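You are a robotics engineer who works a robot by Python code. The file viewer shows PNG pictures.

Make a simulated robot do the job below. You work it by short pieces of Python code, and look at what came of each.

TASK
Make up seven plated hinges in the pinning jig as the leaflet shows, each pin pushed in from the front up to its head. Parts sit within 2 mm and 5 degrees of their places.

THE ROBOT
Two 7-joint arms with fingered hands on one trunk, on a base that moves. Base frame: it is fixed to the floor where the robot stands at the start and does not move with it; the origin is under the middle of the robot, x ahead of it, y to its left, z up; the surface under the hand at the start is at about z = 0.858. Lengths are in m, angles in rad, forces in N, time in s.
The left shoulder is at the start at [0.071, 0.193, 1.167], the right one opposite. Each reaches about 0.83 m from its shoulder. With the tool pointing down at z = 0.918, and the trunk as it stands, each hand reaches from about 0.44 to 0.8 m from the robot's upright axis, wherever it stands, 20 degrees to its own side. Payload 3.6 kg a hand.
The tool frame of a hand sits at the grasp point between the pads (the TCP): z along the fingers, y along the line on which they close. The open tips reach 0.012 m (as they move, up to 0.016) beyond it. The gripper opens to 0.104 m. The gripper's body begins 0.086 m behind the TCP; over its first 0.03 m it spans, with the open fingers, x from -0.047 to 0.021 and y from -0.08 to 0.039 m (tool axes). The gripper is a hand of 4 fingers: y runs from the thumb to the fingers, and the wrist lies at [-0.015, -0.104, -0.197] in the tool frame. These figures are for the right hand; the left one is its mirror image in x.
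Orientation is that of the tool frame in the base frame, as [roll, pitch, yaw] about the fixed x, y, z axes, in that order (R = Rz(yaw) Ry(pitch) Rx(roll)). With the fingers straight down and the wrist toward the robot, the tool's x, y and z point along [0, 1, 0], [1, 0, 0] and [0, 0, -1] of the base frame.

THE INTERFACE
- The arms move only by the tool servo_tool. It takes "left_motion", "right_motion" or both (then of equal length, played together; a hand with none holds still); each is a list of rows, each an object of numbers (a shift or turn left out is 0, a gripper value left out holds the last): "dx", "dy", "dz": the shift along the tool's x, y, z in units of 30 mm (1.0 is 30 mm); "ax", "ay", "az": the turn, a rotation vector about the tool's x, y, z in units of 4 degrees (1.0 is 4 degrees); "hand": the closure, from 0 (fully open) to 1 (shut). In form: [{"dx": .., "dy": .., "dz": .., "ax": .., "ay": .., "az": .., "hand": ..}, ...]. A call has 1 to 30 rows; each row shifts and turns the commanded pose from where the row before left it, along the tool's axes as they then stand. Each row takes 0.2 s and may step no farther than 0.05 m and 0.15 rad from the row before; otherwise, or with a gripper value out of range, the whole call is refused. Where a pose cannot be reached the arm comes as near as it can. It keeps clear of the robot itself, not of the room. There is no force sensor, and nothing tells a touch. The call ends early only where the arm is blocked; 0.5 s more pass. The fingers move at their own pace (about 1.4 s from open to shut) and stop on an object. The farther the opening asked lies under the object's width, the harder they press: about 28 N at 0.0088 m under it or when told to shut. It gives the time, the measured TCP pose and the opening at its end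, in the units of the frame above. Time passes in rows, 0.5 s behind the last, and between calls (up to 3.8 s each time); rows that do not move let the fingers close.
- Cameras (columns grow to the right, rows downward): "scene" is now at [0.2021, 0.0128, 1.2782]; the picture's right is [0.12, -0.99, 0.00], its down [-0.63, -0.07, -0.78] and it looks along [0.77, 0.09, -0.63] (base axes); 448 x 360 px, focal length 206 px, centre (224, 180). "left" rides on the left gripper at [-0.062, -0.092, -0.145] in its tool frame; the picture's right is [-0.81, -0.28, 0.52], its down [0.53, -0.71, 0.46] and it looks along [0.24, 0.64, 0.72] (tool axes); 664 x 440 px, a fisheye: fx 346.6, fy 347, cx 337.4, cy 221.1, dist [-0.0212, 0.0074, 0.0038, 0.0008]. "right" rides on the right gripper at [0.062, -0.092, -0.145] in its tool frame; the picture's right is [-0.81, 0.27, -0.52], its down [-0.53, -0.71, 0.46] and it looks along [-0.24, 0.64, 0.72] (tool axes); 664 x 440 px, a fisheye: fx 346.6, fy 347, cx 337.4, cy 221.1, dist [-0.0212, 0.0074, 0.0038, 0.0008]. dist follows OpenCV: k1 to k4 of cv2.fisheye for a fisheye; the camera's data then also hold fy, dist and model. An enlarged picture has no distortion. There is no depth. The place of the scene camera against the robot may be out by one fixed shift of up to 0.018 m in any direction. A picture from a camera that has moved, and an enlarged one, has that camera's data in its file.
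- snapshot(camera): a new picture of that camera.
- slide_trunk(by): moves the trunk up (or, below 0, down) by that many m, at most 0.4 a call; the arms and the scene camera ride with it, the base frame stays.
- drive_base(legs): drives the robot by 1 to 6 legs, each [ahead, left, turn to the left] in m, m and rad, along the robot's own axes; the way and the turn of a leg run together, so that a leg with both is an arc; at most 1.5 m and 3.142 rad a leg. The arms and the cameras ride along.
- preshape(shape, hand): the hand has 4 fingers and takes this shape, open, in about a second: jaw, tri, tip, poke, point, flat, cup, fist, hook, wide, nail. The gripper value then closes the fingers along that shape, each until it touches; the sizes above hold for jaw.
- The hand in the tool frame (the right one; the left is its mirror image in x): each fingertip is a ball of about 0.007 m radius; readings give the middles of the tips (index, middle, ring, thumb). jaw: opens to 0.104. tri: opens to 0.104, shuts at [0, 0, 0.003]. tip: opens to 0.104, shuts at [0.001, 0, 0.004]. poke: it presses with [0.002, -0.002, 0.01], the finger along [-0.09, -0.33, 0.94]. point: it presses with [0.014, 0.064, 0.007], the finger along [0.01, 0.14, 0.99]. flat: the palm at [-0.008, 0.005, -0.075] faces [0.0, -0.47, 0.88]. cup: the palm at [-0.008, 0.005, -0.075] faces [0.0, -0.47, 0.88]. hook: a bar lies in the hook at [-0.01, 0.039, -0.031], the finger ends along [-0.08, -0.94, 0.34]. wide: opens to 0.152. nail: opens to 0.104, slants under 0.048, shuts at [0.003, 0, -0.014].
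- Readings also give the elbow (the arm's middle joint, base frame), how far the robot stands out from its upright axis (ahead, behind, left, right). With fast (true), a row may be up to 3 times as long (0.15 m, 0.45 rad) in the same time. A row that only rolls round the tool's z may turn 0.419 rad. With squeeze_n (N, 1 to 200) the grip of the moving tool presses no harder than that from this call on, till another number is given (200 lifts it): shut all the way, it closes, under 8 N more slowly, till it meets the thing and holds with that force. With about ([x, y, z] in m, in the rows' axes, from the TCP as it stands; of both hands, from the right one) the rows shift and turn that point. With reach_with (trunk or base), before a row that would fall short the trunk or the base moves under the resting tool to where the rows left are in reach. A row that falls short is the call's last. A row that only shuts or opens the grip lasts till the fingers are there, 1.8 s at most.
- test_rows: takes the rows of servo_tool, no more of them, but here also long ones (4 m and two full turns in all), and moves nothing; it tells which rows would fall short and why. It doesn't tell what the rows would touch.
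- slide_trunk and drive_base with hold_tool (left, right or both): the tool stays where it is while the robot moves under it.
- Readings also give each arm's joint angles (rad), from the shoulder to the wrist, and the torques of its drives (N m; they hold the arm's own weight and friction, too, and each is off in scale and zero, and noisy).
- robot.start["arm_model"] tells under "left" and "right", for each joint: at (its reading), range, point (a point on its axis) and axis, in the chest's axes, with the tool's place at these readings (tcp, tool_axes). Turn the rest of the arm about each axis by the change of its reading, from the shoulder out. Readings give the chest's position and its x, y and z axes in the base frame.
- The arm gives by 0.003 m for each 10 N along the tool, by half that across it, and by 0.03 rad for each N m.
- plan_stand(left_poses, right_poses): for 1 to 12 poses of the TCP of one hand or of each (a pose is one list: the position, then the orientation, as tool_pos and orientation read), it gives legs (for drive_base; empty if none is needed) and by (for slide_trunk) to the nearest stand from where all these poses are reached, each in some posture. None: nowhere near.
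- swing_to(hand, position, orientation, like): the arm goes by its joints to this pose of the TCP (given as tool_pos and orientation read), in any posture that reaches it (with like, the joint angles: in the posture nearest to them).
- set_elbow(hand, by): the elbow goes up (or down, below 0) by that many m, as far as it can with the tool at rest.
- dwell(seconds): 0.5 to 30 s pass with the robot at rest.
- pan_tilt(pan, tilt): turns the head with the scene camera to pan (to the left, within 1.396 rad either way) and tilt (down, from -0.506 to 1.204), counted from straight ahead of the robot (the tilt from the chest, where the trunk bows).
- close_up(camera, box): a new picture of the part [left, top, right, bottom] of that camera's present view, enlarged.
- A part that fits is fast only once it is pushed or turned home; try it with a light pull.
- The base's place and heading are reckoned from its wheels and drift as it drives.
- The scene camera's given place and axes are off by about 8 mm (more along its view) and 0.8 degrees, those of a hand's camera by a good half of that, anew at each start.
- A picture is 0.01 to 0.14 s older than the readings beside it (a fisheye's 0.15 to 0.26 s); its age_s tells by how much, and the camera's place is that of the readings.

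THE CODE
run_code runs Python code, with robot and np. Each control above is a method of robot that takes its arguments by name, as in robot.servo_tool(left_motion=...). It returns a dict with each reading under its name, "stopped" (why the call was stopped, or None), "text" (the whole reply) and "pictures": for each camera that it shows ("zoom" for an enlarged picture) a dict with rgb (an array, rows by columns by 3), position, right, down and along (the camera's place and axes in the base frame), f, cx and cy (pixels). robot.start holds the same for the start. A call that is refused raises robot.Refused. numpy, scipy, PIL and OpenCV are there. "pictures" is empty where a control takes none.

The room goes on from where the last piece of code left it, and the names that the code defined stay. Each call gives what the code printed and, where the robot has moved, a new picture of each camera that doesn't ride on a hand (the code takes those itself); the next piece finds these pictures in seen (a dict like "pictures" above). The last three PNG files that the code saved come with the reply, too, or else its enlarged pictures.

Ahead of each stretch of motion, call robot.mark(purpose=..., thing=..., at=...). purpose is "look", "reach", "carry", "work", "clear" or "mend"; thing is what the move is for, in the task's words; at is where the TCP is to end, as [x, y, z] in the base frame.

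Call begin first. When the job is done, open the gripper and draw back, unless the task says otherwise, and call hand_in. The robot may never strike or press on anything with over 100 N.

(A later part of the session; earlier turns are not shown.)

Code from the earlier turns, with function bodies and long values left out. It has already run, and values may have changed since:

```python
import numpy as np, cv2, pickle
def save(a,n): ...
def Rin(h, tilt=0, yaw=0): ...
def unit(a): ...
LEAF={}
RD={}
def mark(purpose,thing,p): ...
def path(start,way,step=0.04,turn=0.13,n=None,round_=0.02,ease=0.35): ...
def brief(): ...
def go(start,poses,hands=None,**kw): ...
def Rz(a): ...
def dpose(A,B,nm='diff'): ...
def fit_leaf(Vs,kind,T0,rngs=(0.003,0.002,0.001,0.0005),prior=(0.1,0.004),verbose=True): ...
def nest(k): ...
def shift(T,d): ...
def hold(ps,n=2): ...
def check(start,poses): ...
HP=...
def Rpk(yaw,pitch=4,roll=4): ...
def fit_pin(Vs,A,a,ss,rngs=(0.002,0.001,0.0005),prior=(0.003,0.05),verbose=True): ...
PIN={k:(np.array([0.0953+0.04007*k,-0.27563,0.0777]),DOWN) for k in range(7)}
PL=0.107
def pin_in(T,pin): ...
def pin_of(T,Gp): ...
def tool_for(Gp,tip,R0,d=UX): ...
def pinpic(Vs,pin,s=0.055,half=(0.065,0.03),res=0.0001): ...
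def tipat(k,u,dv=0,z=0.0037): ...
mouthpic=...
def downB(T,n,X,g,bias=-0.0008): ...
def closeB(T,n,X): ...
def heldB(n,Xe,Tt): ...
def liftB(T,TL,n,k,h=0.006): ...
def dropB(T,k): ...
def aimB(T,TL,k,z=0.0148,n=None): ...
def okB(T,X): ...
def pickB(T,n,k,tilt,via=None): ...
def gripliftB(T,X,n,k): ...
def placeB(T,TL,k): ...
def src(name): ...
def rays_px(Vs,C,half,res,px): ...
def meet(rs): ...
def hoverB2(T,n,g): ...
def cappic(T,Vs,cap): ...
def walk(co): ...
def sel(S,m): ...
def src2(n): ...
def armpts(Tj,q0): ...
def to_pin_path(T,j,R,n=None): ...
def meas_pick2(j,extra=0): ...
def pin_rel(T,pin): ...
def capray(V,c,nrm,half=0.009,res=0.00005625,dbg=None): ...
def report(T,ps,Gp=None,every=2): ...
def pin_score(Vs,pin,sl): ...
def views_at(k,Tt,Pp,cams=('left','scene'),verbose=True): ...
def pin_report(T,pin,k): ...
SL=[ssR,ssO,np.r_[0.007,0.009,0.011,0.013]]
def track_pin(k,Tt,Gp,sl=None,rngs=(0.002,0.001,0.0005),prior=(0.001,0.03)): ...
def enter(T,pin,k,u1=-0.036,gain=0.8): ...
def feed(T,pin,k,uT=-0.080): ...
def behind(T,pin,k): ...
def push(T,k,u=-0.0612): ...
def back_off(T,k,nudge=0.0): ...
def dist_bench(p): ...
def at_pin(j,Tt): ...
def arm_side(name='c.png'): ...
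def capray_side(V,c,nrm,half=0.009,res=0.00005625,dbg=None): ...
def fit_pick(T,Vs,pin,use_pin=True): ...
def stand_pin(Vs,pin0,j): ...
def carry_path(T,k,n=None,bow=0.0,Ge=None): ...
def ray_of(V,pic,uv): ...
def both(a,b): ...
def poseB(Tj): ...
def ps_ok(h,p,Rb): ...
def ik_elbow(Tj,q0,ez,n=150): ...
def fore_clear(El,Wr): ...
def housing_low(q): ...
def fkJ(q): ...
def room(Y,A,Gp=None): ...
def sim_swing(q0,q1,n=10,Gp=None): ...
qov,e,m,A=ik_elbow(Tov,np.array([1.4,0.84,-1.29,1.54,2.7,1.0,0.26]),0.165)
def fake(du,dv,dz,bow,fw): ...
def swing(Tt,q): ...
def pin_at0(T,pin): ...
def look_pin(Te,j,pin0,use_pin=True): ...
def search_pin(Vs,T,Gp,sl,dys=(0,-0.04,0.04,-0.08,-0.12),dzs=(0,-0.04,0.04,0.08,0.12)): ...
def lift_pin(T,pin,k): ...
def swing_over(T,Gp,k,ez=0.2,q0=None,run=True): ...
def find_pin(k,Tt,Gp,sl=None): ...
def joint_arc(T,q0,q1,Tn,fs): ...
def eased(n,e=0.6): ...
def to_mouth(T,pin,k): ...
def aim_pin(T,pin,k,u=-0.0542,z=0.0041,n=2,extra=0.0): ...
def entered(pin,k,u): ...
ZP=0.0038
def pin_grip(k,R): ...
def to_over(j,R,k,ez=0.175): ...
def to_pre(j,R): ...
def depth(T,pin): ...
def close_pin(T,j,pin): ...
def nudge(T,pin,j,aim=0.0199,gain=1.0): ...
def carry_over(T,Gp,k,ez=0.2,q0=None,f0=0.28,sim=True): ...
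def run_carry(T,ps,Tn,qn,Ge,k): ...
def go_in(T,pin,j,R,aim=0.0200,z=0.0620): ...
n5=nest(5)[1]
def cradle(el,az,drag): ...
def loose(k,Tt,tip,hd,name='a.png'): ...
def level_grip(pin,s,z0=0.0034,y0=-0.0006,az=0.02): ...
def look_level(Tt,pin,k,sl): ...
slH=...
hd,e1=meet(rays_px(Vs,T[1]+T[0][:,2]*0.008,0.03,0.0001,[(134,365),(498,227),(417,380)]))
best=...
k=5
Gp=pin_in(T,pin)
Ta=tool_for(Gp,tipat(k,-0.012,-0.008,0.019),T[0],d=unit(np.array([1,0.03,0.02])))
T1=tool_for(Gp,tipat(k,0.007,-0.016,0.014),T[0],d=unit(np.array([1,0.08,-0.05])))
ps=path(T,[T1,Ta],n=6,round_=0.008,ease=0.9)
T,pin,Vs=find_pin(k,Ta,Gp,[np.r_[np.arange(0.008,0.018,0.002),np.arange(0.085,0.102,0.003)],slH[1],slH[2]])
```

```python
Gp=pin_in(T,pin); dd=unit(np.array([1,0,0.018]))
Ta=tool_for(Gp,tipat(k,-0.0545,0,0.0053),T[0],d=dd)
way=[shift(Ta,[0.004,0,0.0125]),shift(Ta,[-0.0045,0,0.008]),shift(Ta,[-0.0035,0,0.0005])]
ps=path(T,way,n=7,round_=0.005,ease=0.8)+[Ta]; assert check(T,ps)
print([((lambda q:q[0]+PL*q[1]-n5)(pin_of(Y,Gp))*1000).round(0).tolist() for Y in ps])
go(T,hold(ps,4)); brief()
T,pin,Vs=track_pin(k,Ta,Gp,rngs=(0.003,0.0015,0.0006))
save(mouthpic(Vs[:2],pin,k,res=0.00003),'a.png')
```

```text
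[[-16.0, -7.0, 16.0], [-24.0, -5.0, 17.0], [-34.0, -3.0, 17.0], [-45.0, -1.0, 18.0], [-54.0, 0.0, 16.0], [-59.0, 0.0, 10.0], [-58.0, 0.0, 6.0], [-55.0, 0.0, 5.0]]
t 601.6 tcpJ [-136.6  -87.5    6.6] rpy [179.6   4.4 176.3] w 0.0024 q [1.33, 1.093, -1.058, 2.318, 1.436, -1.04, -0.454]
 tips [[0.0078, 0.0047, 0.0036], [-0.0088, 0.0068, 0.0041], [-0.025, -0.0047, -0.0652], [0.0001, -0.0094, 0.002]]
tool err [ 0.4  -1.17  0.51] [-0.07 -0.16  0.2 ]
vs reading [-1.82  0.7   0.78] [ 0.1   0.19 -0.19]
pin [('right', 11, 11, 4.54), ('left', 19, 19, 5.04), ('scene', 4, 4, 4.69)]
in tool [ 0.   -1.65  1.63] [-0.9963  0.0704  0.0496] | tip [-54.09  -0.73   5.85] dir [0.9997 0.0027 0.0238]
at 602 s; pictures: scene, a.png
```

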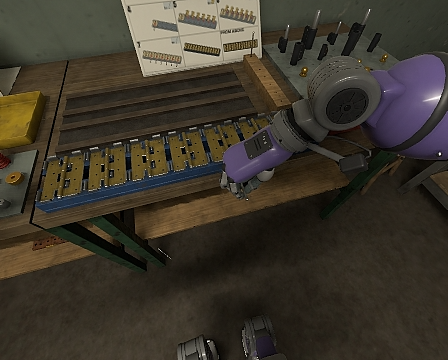

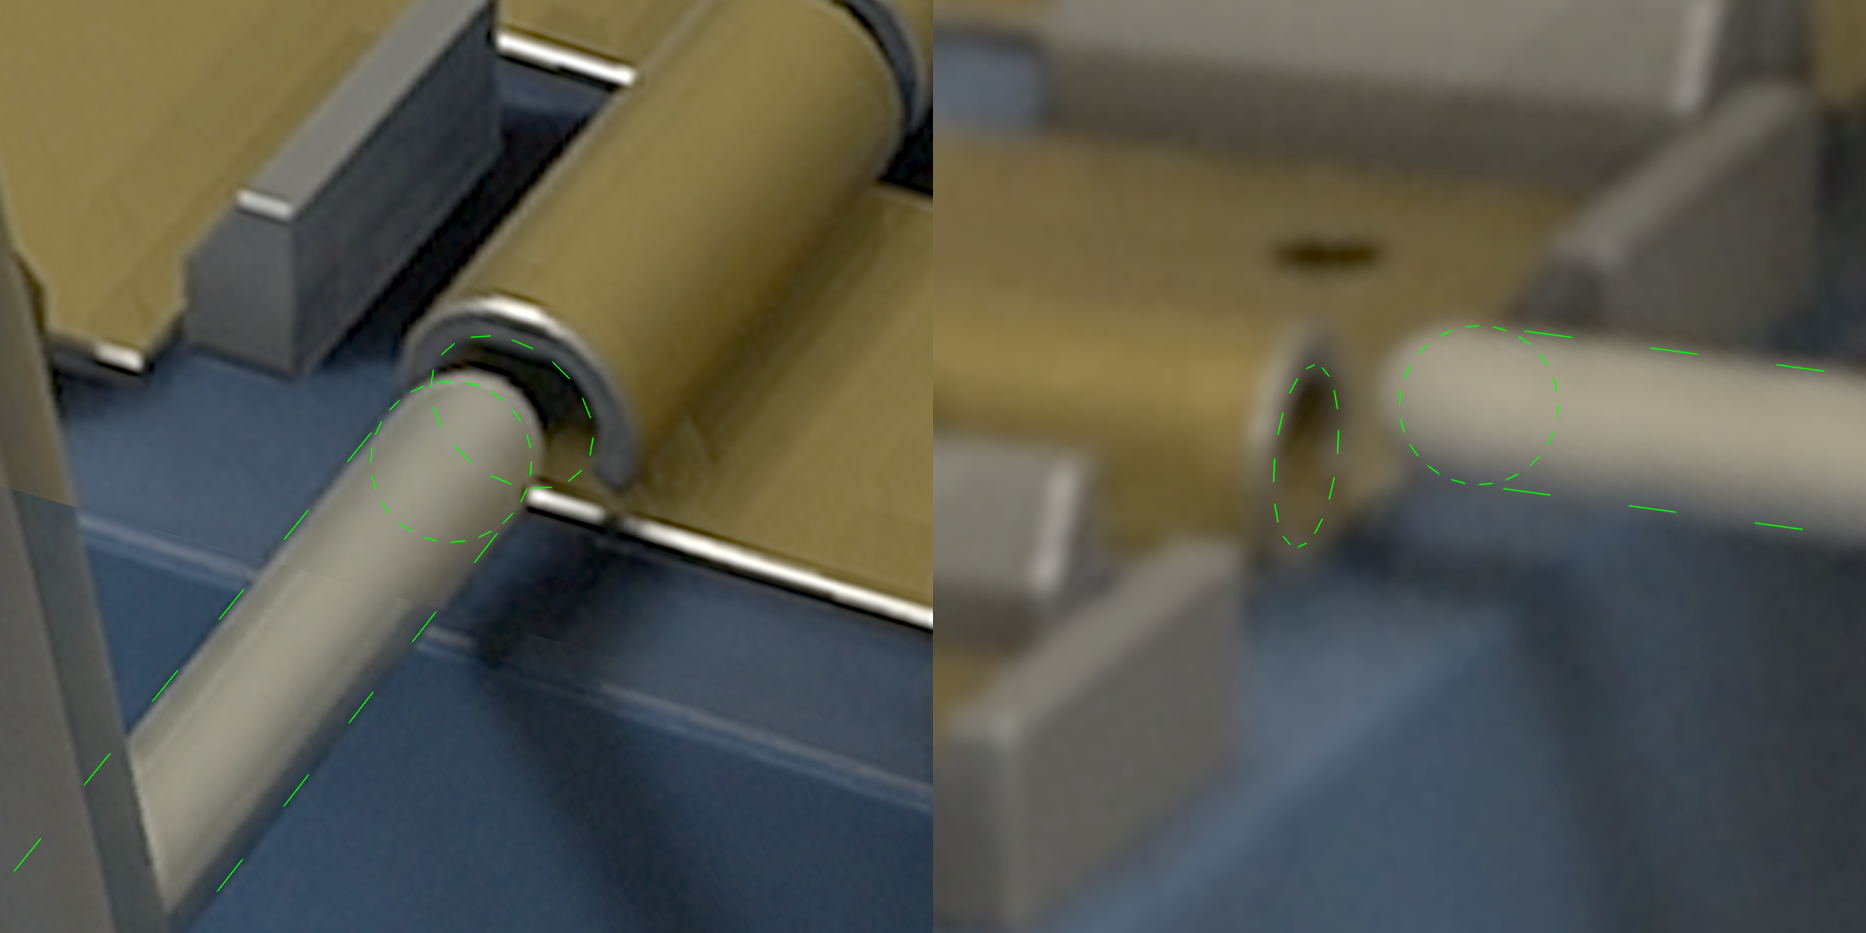

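```python
def enter2(T,pin,k,u1=-0.036,gain=0.85,zb=0.00375):
    Gp=pin_in(T,pin); dv=0.5*((LEAF['A#%d'%k][1][1]+LEAF['B#%d'%k][1][1])/2-nest(k)[1][1])
    Ta=tool_for(Gp,tipat(k,u1,dv,zb),T[0]); tip=pin[0]+PL*pin[1]; cor=(tipat(k,0,dv,zb)-tip)*[0,1,1]
    Ta=shift(Ta,-(1-gain)*cor); L=u1-tip[0]
    mark('work','push the pin into hinge %d'%k,tool_for(Gp,tipat(k,0.005),T[0])[1])
    ps=[shift(Ta,[-L+s_,0,0]) for s_ in (0.0,0.0008,0.0022,0.0045,0.0085,0.0085+(L-0.0085)*0.55,L)]
    go(T,hold(ps,3)); brief()
    T,pin,Vs=track_pin(k,Ta,Gp,[np.r_[0.007,0.009,0.011,0.013],np.arange(0.048,0.082,0.003),SL[2]],(0.0015,0.0008,0.0005),(0.0005,0.015))
    for c in 'AB': dpose(fit_leaf(Vs,c,LEAF[c+'#%d'%k],(0.001,0.0005),verbose=False),nest(k),c+' in nest')
    save(pinpic(Vs[:2],pin,s=0.06,half=(0.085,0.04),res=0.00013),'a.png')
    return T,pin,Vs
T,pin,Vs=enter2(T,pin,5); print(entered(pin,5,-0.036))
```

```text
t 603.7 tcpJ [-119.   -85.6    6.8] rpy [179.6   2.9 175.7] w 0.0024 q [1.388, 1.054, -1.087, 2.241, 1.484, -1.056, -0.476]
 tips [[0.0078, 0.0047, 0.0036], [-0.0088, 0.0068, 0.0041], [-0.025, -0.0047, -0.0652], [0.0001, -0.0094, 0.002]]
tool err [-0.22  1.28  0.17] [ 0.1  -0.04 -0.35]
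vs reading [-1.44  0.79  0.97] [ 0.04  0.08 -0.13]
pin [('right', 4, 4, 4.64), ('left', 12, 12, 5.04), ('scene', 4, 2, 4.56)]
in tool [ 0.   -1.66  1.41] [-0.9958  0.0718  0.0567] | tip [-36.23   0.7    3.91] dir [ 1.     -0.0046 -0.0064]
A in nest [-0.13 -0.07 -0.19] [ 0.01  0.11 -0.02]
B in nest [ 0.37 -0.32 -0.11] [-0.35  0.07  0.01]
True
at 604 s; pictures: scene, a.png
```

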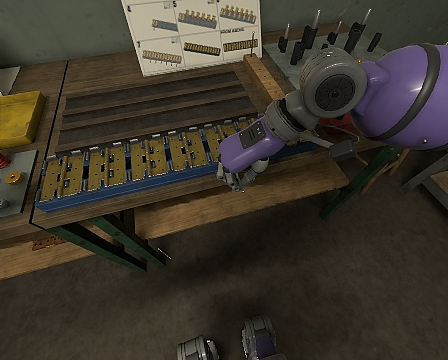

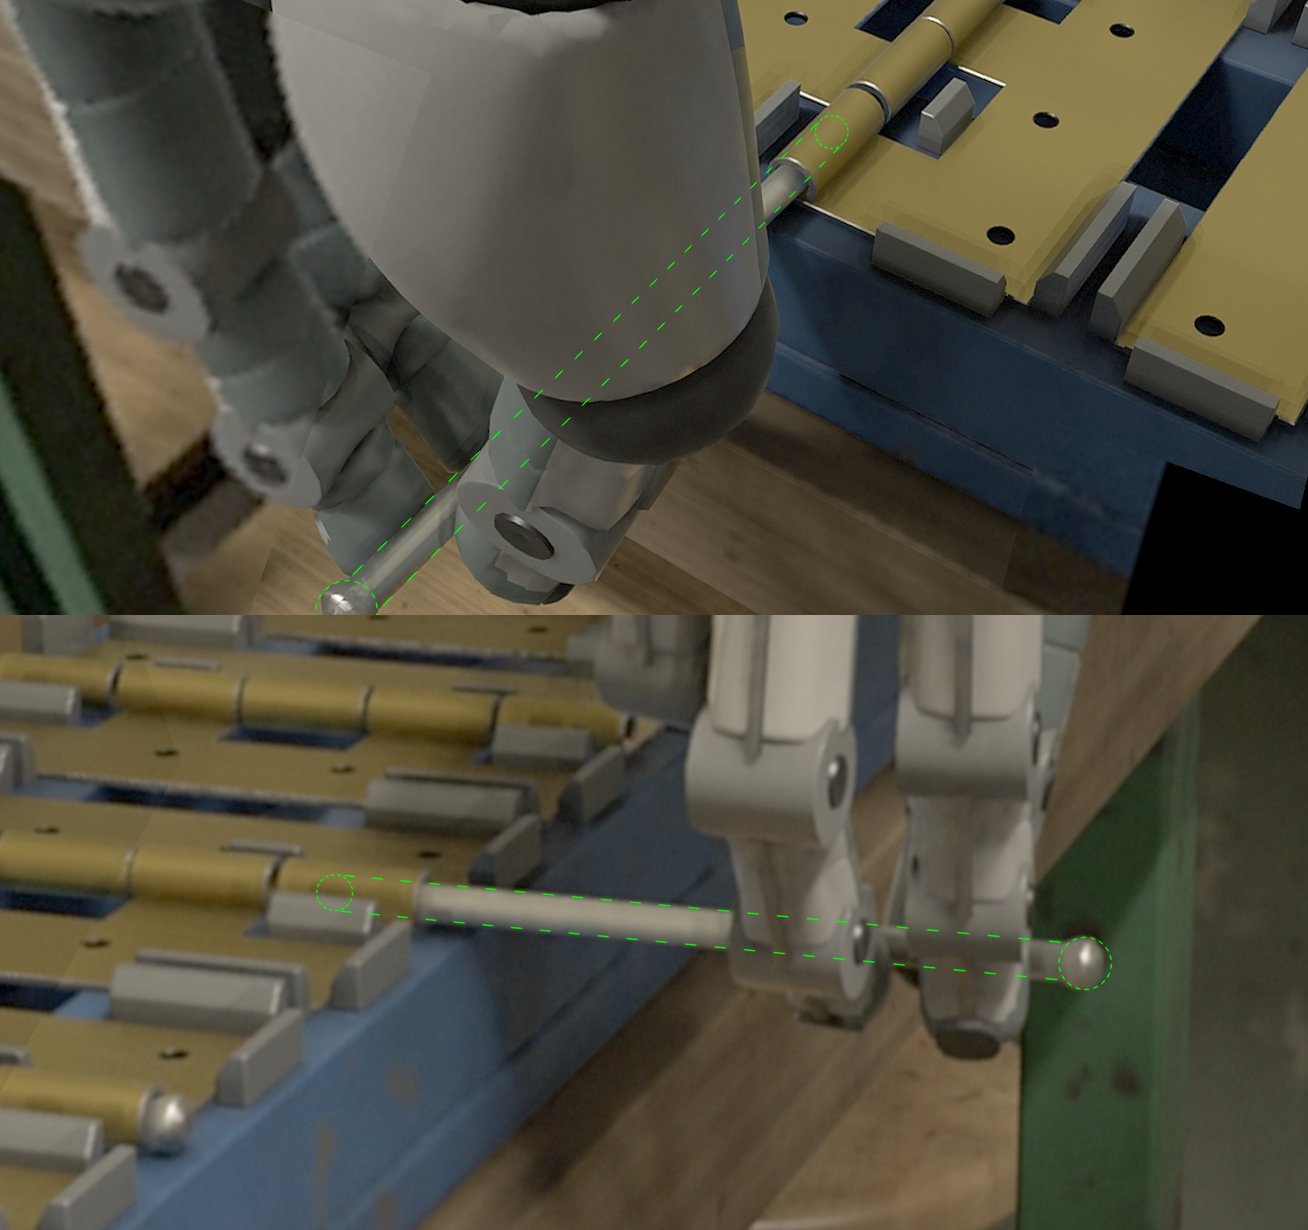

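```python
T,pin,Vs=feed(T,pin,5)
tip=pin[0]+PL*pin[1]-n5
if tip[0]>-0.002:
    import shutil; shutil.copy('a.png','b.png')
    T,head,Vs=behind(T,pin,5)
```

```text
t 606.0 tcpJ [-77.5 -86.8   6.9] rpy [179.6   2.9 175.7] w 0.0024 q [1.424, 0.974, -1.075, 2.082, 1.536, -1.098, -0.569]
 tips [[0.0078, 0.0047, 0.0036], [-0.0088, 0.0068, 0.0041], [-0.025, -0.0047, -0.0652], [0.0001, -0.0094, 0.002]]
tool err [ 0.57 -0.41 -0.46] [-0.01 -0.01 -0.01]
vs reading [-2.08  0.83 -0.03] [ 0.03  0.07 -0.14]
pin [('right', 3, 3, 4.74), ('left', 4, 1, 4.84), ('scene', 4, 4, 4.61)]
in tool [ 0.   -1.67  1.48] [-0.9957  0.072   0.0578] | tip [ 4.69 -0.57  2.89] dir [ 1.     -0.0047 -0.0073]
A in nest [-0.14 -0.05 -0.26] [-0.1   0.13  0.07]
B in nest [ 0.35 -0.34 -0.07] [-0.48  0.08  0.01]
t 609.5 tcpJ [-122.   -90.4   10. ] rpy [179.6   2.9 175.8] w 0.0001 q [1.375, 1.075, -1.061, 2.258, 1.499, -1.063, -0.482]
 tips [[0.0079, 0.003, 0.0036], [-0.009, 0.0011, 0.0032], [-0.0257, -0.0075, -0.058], [0.0004, -0.0055, 0.0019]]
tool err [-1.02  0.08 -0.05] [-0.    0.02  0.04]
vs reading [-2.2   0.08  2.09] [ 0.02  0.03 -0.16]
tips [[-131.6, 0.8, 6.2], [-114.9, -2.4, 7.5], [-124.8, -8.2, 8.2]] head [-102.3    0.     3.7]
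at 609 s; pictures: scene, b.png, a.png
```

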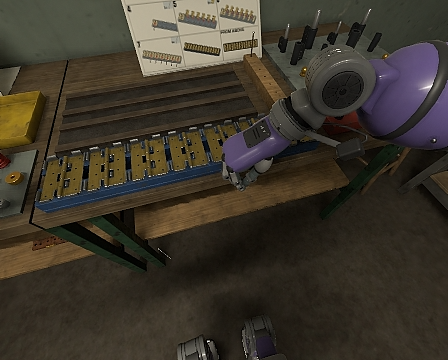

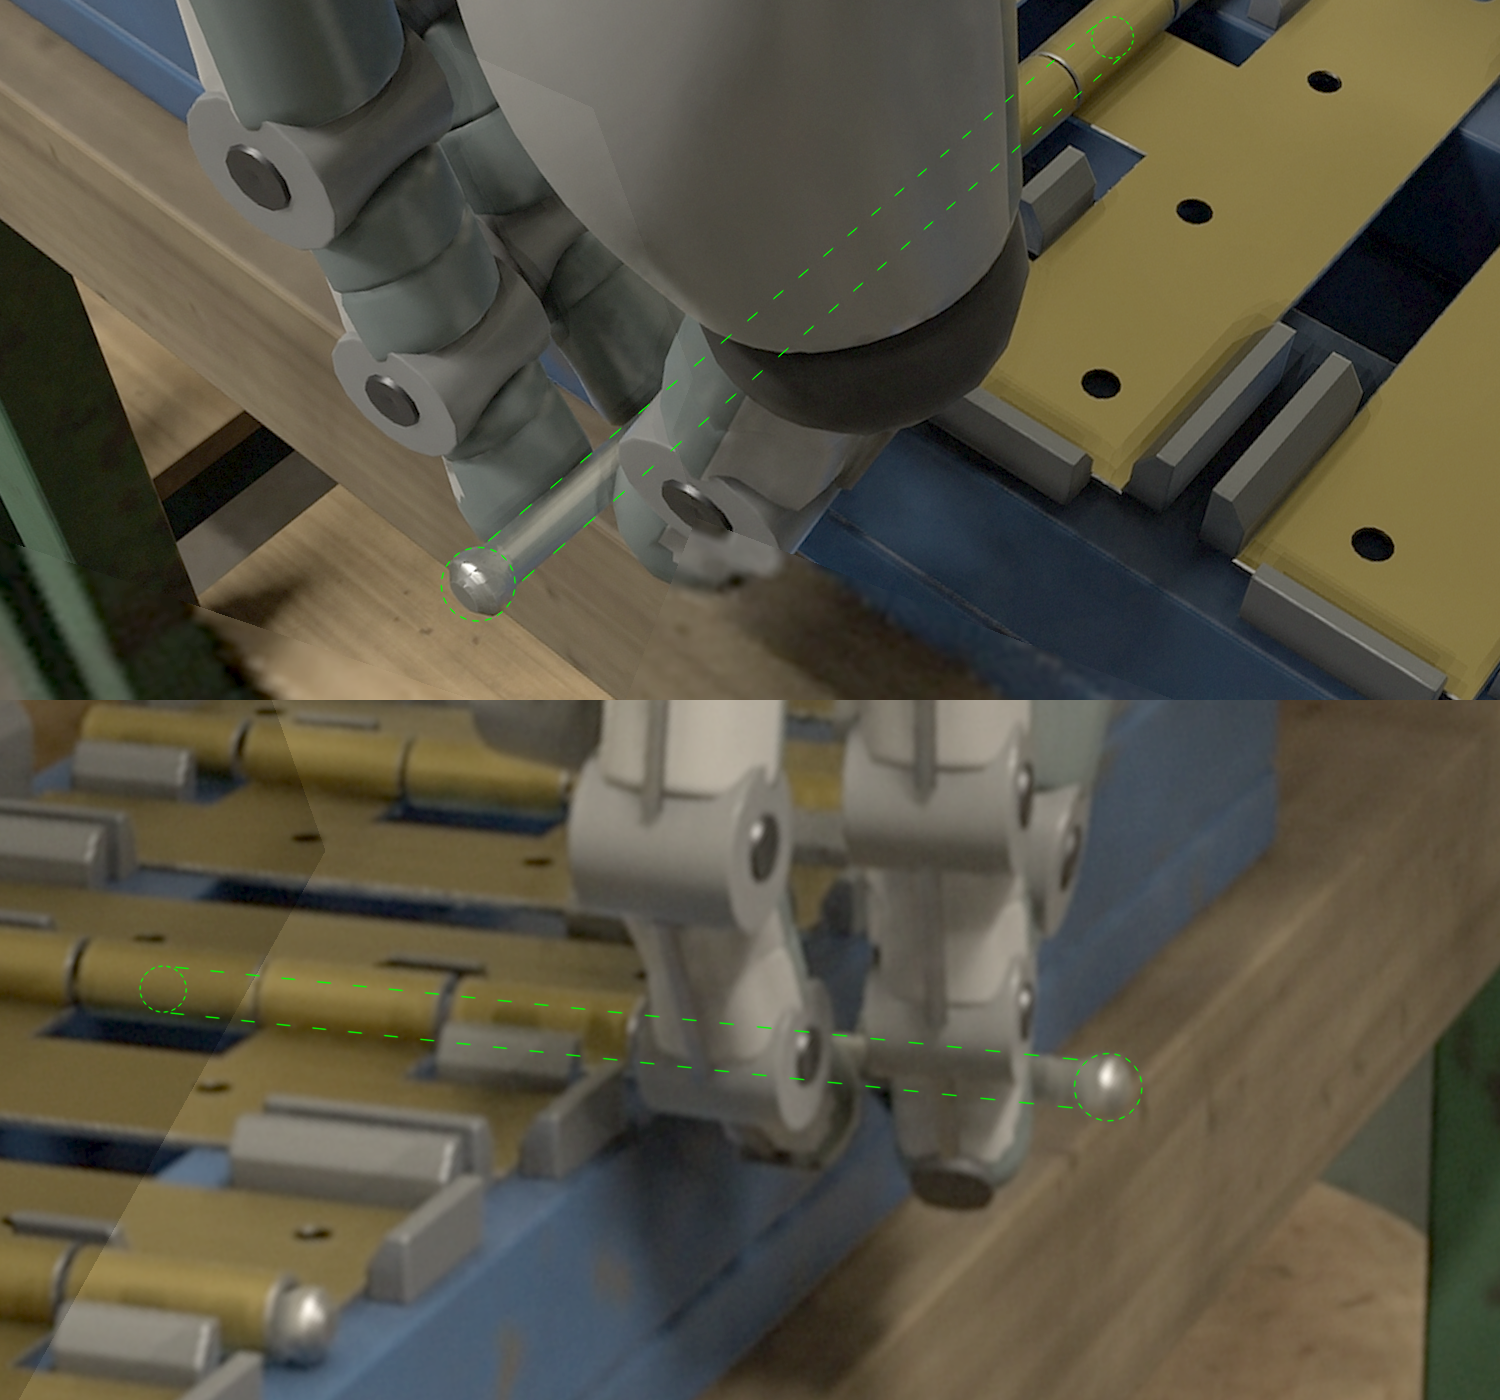

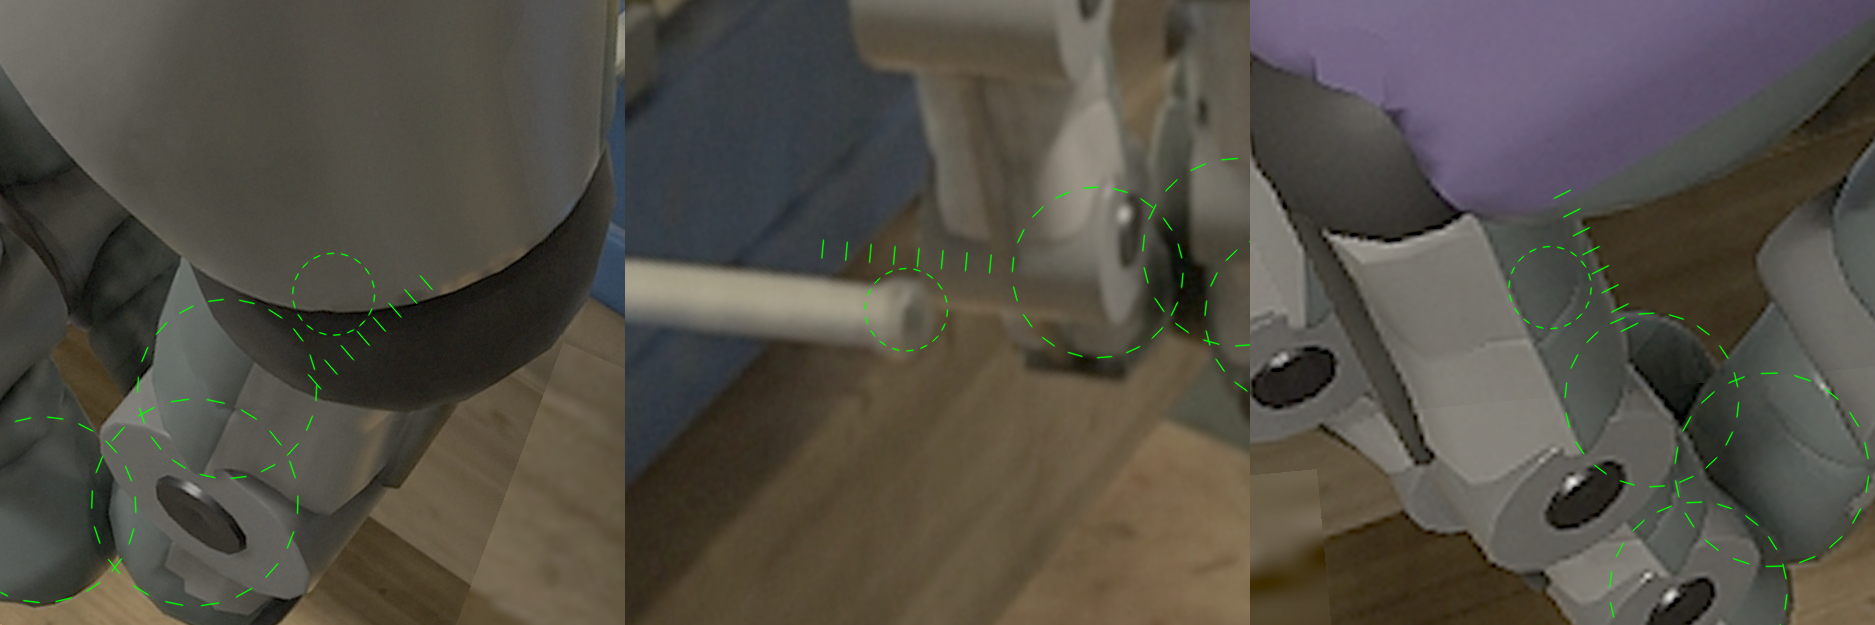

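```python
MID=np.array([-0.0086,0.0020,0.0035])
T,Vs=push(T,5,-0.0607)
```

```text
t 612.0 tcpJ [-68.8 -89.7  10.8] rpy [179.6   2.7 175.8] w 0.0001 q [1.428, 0.956, -1.051, 2.044, 1.557, -1.127, -0.595]
 tips [[0.0083, 0.0027, 0.0042], [-0.0076, 0.0025, 0.003], [-0.0254, -0.0039, -0.0655], [0.0004, -0.0055, 0.0019]]
[12.53, 3.65, 7.98, 1.07, -0.54, 1.35, -0.07]
tool err [-0.94  0.64 -0.64] [0.11 0.15 0.08]
vs reading [-1.85  1.18  0.28] [ 0.18  0.   -0.08]
tips [[-78.4, 2.3, 4.7], [-62.6, 0.9, 6.6], [-71.2, -6.5, 7.2]] ball [-61.6   0.4   6.1]
A in nest [ 0.26  0.14 -0.18] [-0.18  0.18 -0.29]
B in nest [ 0.36 -0.28 -0.09] [-0.5   0.14  0.03]
at 612 s; pictures: scene, a.png
```

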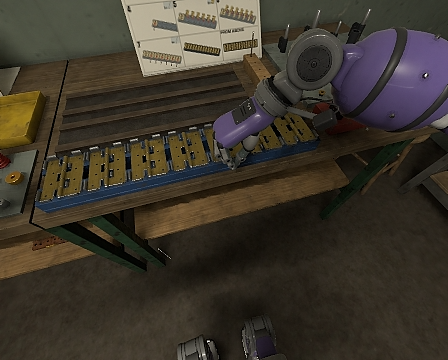

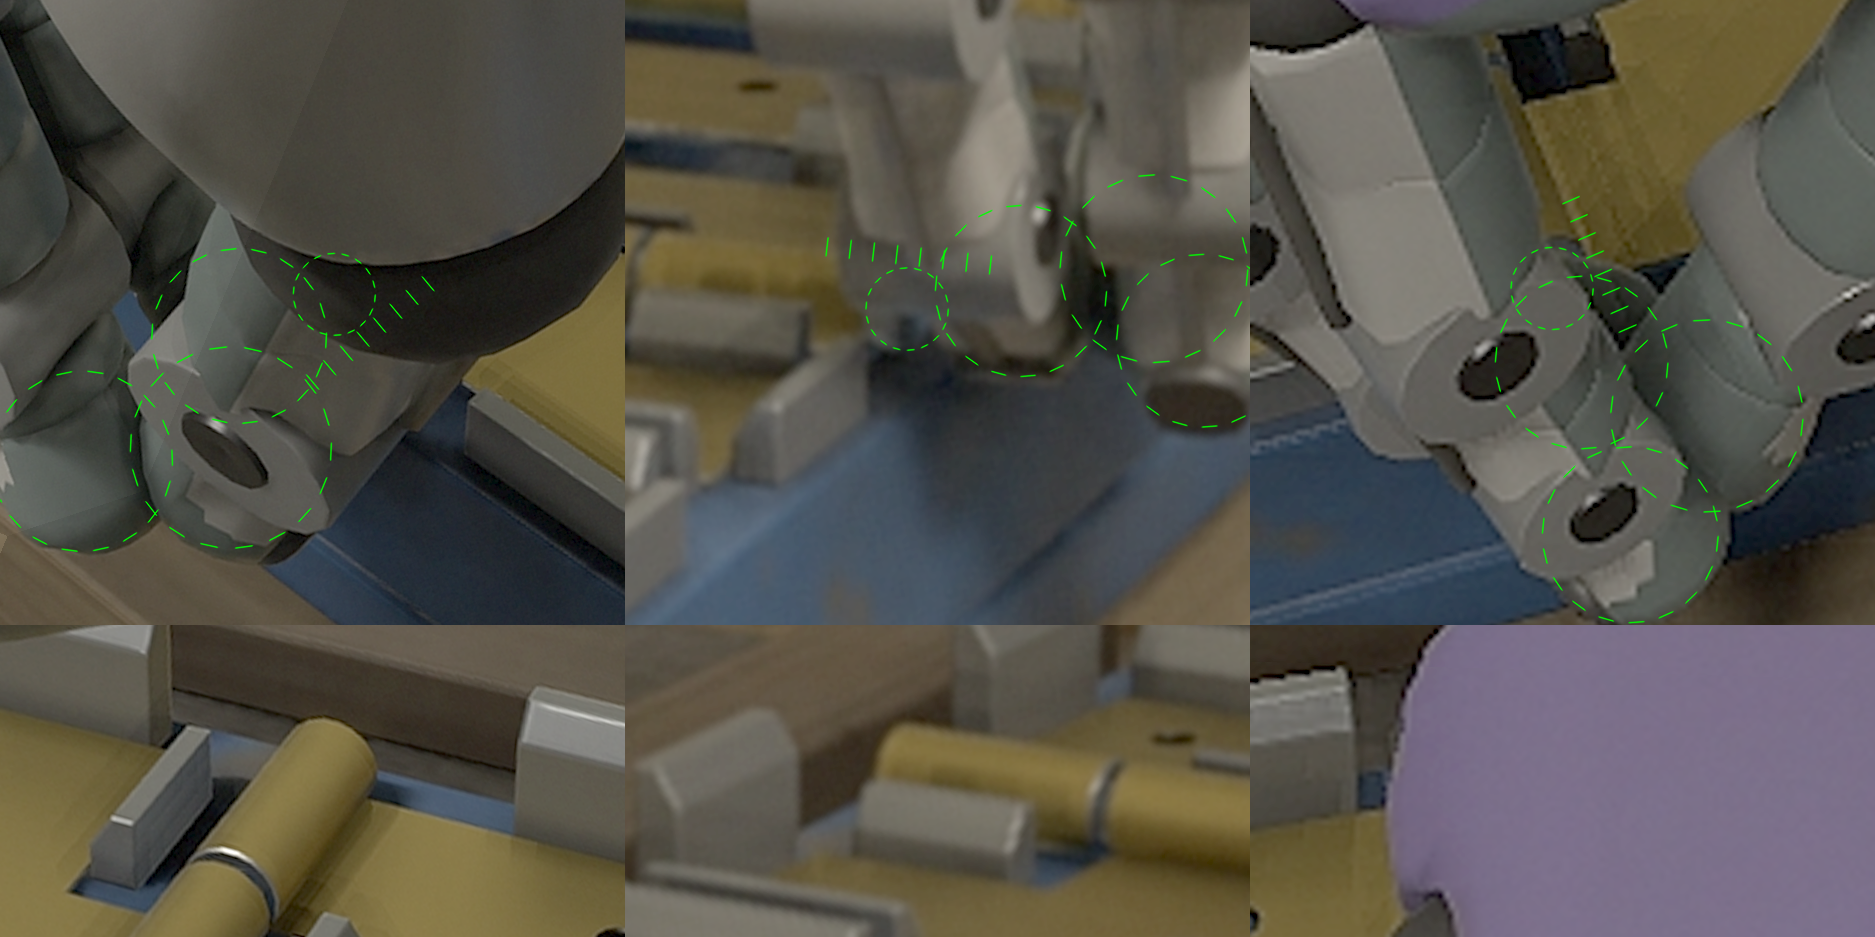

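```python
T,Vs=back_off(T,5,0)
```

```text
t 613.5 tcpJ [ -82.1 -102.    52.1] rpy [179.7   2.9 175.8] w 0.024 q [1.501, 1.031, -1.018, 2.126, 1.646, -1.171, -0.55]
 tips [[0.0073, 0.0202, 0.0045], [-0.0077, 0.0194, 0.0036], [-0.0243, -0.007, -0.0562], [-0.0007, -0.0208, 0.0031]]
tool err [ 0.63 -0.68  0.76] [-0.18 -0.12 -0.07]
vs reading [-1.88  0.81  1.71] [ 0.08  0.05 -0.14]
A in nest [ 0.32  0.23 -0.3 ] [-0.28  0.25 -0.38]
B in nest [ 0.43 -0.27 -0.09] [-0.42  0.07  0.04]
at 614 s; pictures: scene, a.png
```

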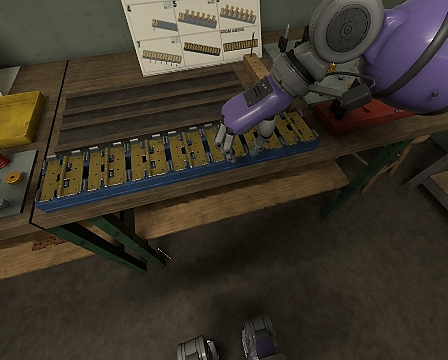

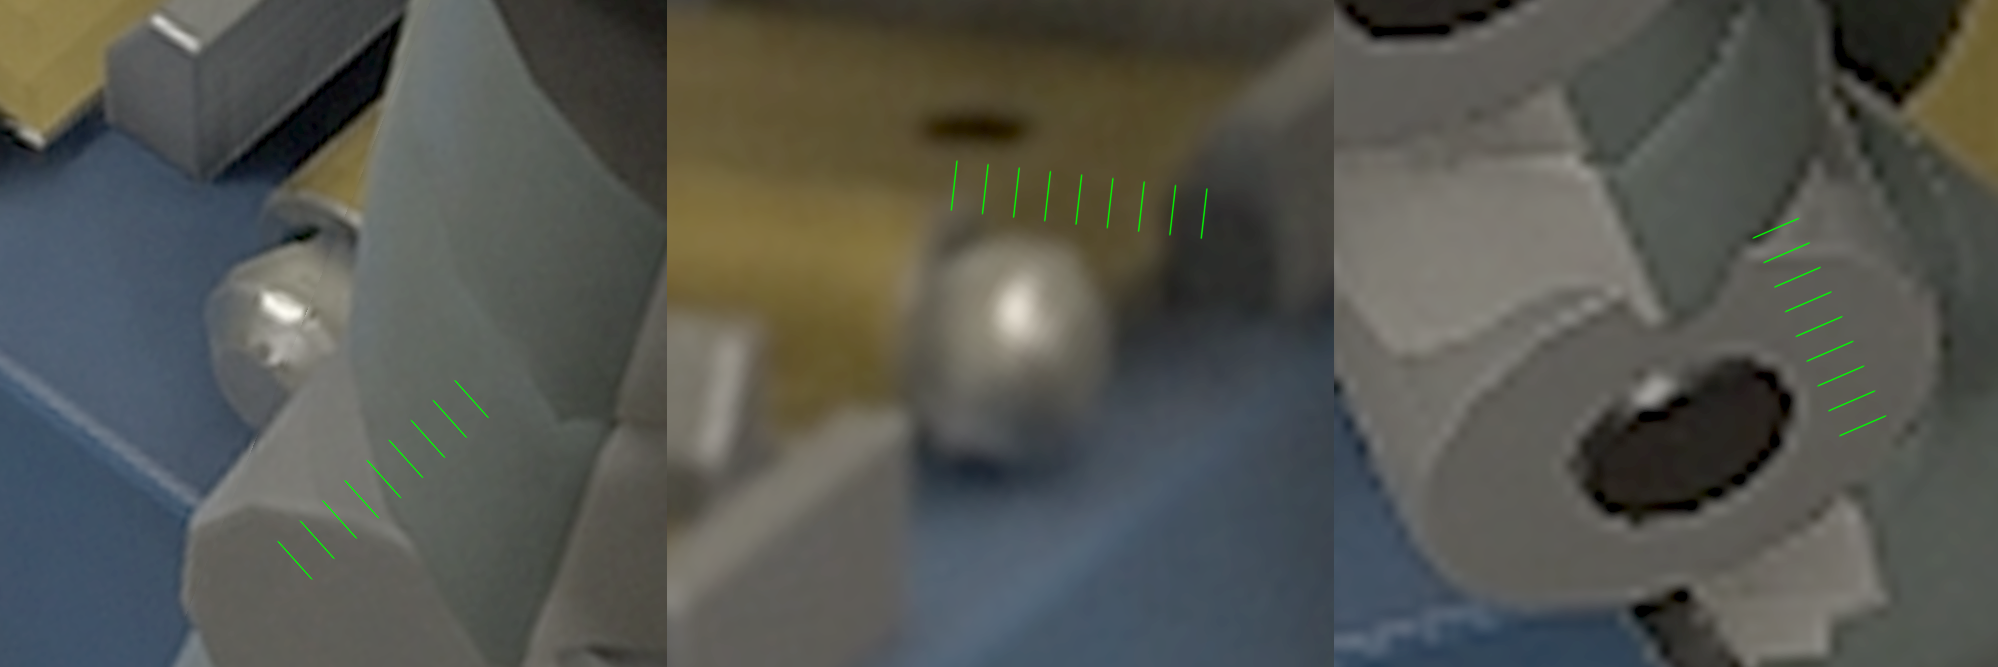

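```python
print((HP*1000).round(0).tolist())
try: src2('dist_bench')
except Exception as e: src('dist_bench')
src('dist_bench')
for R_ in (Rpk(18,3.5,6),Rpk(18,3.5,3),Rpk(18,2.5,6),Rpk(12,3.5,6)):
  print(R_.round(3).tolist())
  for z in (0.061,0.052,0.048):
    Tg=(R_,np.r_[PIN[6][0][:2],z]-R_@[0,-0.0006,ZP]); q,e,m,A=ik_elbow(Tg,qov,0.165); Wp=HP[:,:3]@Tg[0].T+Tg[1]
    print(z,q.round(2),round(e,4),(A[5]*1000).round(0),room(Tg,A),[int((dist_bench(p)[0]-r_)*1000) for p,r_ in zip(Wp,HP[:,3])])
```

```text
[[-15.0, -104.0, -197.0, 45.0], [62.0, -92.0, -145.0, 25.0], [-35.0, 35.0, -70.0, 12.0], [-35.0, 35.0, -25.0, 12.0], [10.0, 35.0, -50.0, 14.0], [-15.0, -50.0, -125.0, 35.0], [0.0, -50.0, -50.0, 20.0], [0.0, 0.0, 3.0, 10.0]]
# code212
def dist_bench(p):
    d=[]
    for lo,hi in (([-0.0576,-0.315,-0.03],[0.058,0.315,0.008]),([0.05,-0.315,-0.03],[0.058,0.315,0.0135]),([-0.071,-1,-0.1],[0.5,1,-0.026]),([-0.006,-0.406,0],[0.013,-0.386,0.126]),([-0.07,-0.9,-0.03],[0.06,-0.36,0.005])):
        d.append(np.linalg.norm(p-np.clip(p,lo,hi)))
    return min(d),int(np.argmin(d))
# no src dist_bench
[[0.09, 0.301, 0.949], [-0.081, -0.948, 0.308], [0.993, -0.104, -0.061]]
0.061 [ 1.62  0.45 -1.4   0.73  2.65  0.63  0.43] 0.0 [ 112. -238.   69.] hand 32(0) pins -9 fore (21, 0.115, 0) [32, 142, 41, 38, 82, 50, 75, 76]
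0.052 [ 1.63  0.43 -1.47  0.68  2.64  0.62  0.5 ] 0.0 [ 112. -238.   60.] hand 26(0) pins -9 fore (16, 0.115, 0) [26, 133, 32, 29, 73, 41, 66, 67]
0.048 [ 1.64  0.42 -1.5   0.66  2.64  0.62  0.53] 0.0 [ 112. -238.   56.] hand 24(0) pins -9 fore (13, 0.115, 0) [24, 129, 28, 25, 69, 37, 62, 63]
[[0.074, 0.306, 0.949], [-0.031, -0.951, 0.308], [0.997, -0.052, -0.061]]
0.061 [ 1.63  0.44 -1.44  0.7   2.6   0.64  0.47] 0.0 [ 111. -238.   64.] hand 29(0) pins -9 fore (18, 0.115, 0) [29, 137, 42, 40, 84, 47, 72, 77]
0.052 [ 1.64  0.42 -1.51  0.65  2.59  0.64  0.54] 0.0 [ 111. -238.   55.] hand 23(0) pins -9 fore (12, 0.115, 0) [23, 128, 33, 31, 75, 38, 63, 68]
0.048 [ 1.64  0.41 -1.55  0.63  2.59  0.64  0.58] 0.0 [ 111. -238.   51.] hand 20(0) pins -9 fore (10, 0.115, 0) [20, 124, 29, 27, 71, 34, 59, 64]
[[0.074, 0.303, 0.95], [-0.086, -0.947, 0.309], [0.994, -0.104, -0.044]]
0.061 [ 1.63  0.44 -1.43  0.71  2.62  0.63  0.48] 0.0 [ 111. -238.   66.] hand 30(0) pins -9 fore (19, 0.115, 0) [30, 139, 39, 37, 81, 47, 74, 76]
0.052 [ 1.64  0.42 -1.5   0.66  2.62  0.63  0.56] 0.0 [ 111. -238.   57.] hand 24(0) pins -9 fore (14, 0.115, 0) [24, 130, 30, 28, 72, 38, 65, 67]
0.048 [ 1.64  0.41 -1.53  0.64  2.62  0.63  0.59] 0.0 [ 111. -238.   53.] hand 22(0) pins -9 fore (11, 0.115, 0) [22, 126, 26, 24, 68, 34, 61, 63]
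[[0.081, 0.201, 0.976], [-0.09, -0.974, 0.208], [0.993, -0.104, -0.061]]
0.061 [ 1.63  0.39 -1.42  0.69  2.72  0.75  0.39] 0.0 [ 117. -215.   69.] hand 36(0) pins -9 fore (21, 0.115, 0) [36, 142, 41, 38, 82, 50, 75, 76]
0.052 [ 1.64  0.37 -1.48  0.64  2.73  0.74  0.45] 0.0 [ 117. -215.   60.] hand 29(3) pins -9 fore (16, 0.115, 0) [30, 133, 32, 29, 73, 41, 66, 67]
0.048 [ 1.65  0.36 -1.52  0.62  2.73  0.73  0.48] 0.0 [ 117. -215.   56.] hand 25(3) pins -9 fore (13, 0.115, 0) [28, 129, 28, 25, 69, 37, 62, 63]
at 614 s; pictures: none, as the robot has not moved
```

```python
ZG=0.0555
def pin_grip(k,R): return R,np.r_[PIN[k][0][:2],ZG]-R@[0,-0.0006,ZP]
R=Rpk(18,3.5,6)
def to_over(j,R,k,ez=0.175):
    Tg=pin_grip(j,R); Tov=(R,Tg[1]-R[:,2]*0.058+[0,0,0.03]); q,e,m,A=ik_elbow(Tov,qov,ez); print('q',q.round(2),round(e,4),round(m,2)); sim_swing(RD['right_joint angles'],q,8)
    mark('reach','pin for hinge %d'%k,Tg[1])
    try: swing(Tov,q)
    except robot.Refused as ex:
        print('refused',ex); return False
    return True
if to_over(6,R,6,0.185): T,pin,Vs=to_pre(6,R); depth(T,pin)
```

```text
q [ 1.64  0.74 -1.48  1.23  2.8   0.84  0.33] 0.0 0.06
0.0 [ -83. -102.   54.] wrist [ -85. -208.  251.] elbow [-265. -431.  202.] hand 39(7) pins 407 fore (133, 0.115, 3)
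0.1 [-55. -56.  71.] wrist [ -61. -211.  232.] elbow [-255. -424.  198.] hand 49(7) pins 384 fore (113, 0.115, 3)
0.2 [-11. -26.  94.] wrist [ -38. -215.  213.] elbow [-247. -416.  195.] hand 73(7) pins 354 fore (95, 0.115, 3)
0.4 [ 46. -18. 117.] wrist [ -17. -219.  192.] elbow [-238. -408.  192.] hand 91(7) pins 313 fore (79, 0.115, 3)
0.5 [111. -33. 131.] wrist [   1. -225.  171.] elbow [-229. -400.  190.] hand 100(6) pins 251 fore (65, 0.115, 3)
0.6 [176. -73. 135.] wrist [  18. -231.  151.] elbow [-221. -392.  188.] hand 95(0) pins 183 fore (53, 0.115, 3)
0.8 [ 231. -134.  127.] wrist [  32. -238.  131.] elbow [-213. -383.  187.] hand 74(0) pins 120 fore (43, 0.115, 3)
0.9 [ 267. -211.  110.] wrist [  45. -246.  113.] elbow [-205. -374.  186.] hand 54(0) pins 61 fore (35, 0.115, 3)
1.0 [ 277. -295.   89.] wrist [  57. -256.   97.] elbow [-198. -365.  185.] hand 38(0) pins 49 fore (29, 0.115, 3)
swing took 3.0
t 616.5 tcpJ [ 276.6 -295.4   87.8] rpy [-122.2  -83.   -40.1] w 0.024 q [1.567, 0.733, -1.353, 1.234, 2.773, 0.822, 0.257]
 tips [[0.0073, 0.0202, 0.0045], [-0.0077, 0.0194, 0.0036], [-0.0243, -0.007, -0.0562], [-0.0007, -0.0208, 0.0031]]
elbow [-0.2043 -0.3644  0.173 ]
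t 618.2 tcpJ [ 313.1 -283.6   60. ] rpy [-118.1  -82.9  -44. ] w 0.0172 q [1.564, 0.543, -1.335, 0.902, 2.655, 0.689, 0.363]
 tips [[0.0079, 0.0158, 0.0042], [-0.0095, 0.0159, 0.005], [-0.0248, -0.0069, -0.0552], [0.0, -0.0163, 0.0034]]
caps [True, True, True] [  8.2 -27.3 -17.1] pin pts 0 shift [-1.08  0.88  1.19] res 0.8
pts [3, 9, 14] top [ 337.29 -275.52   77.7 ]
pts [3, 9, 14] top [ 337.32 -275.53   77.7 ]
caps [True, True, True] [  8.2 -27.3 -17.1] pin pts 9 shift [-0.14  0.01  0.07] res 0.7
pts [3, 9, 14] top [ 337.31 -275.53   77.7 ]
err [-1.22  0.9   1.25] [ 0.28 -0.09  0.07]
pin in tool at x=0 [ 0.    0.98 25.87] [-0.994  0.104  0.041] head x 21.0
elbow [-0.1742 -0.3151  0.1586]
forearm room (17, 0.115, 0)
pin beyond the thumb cap 42.96 (aim 20.3), side 0.98
at 618 s; pictures: scene, b.png, a.png, c.png
```

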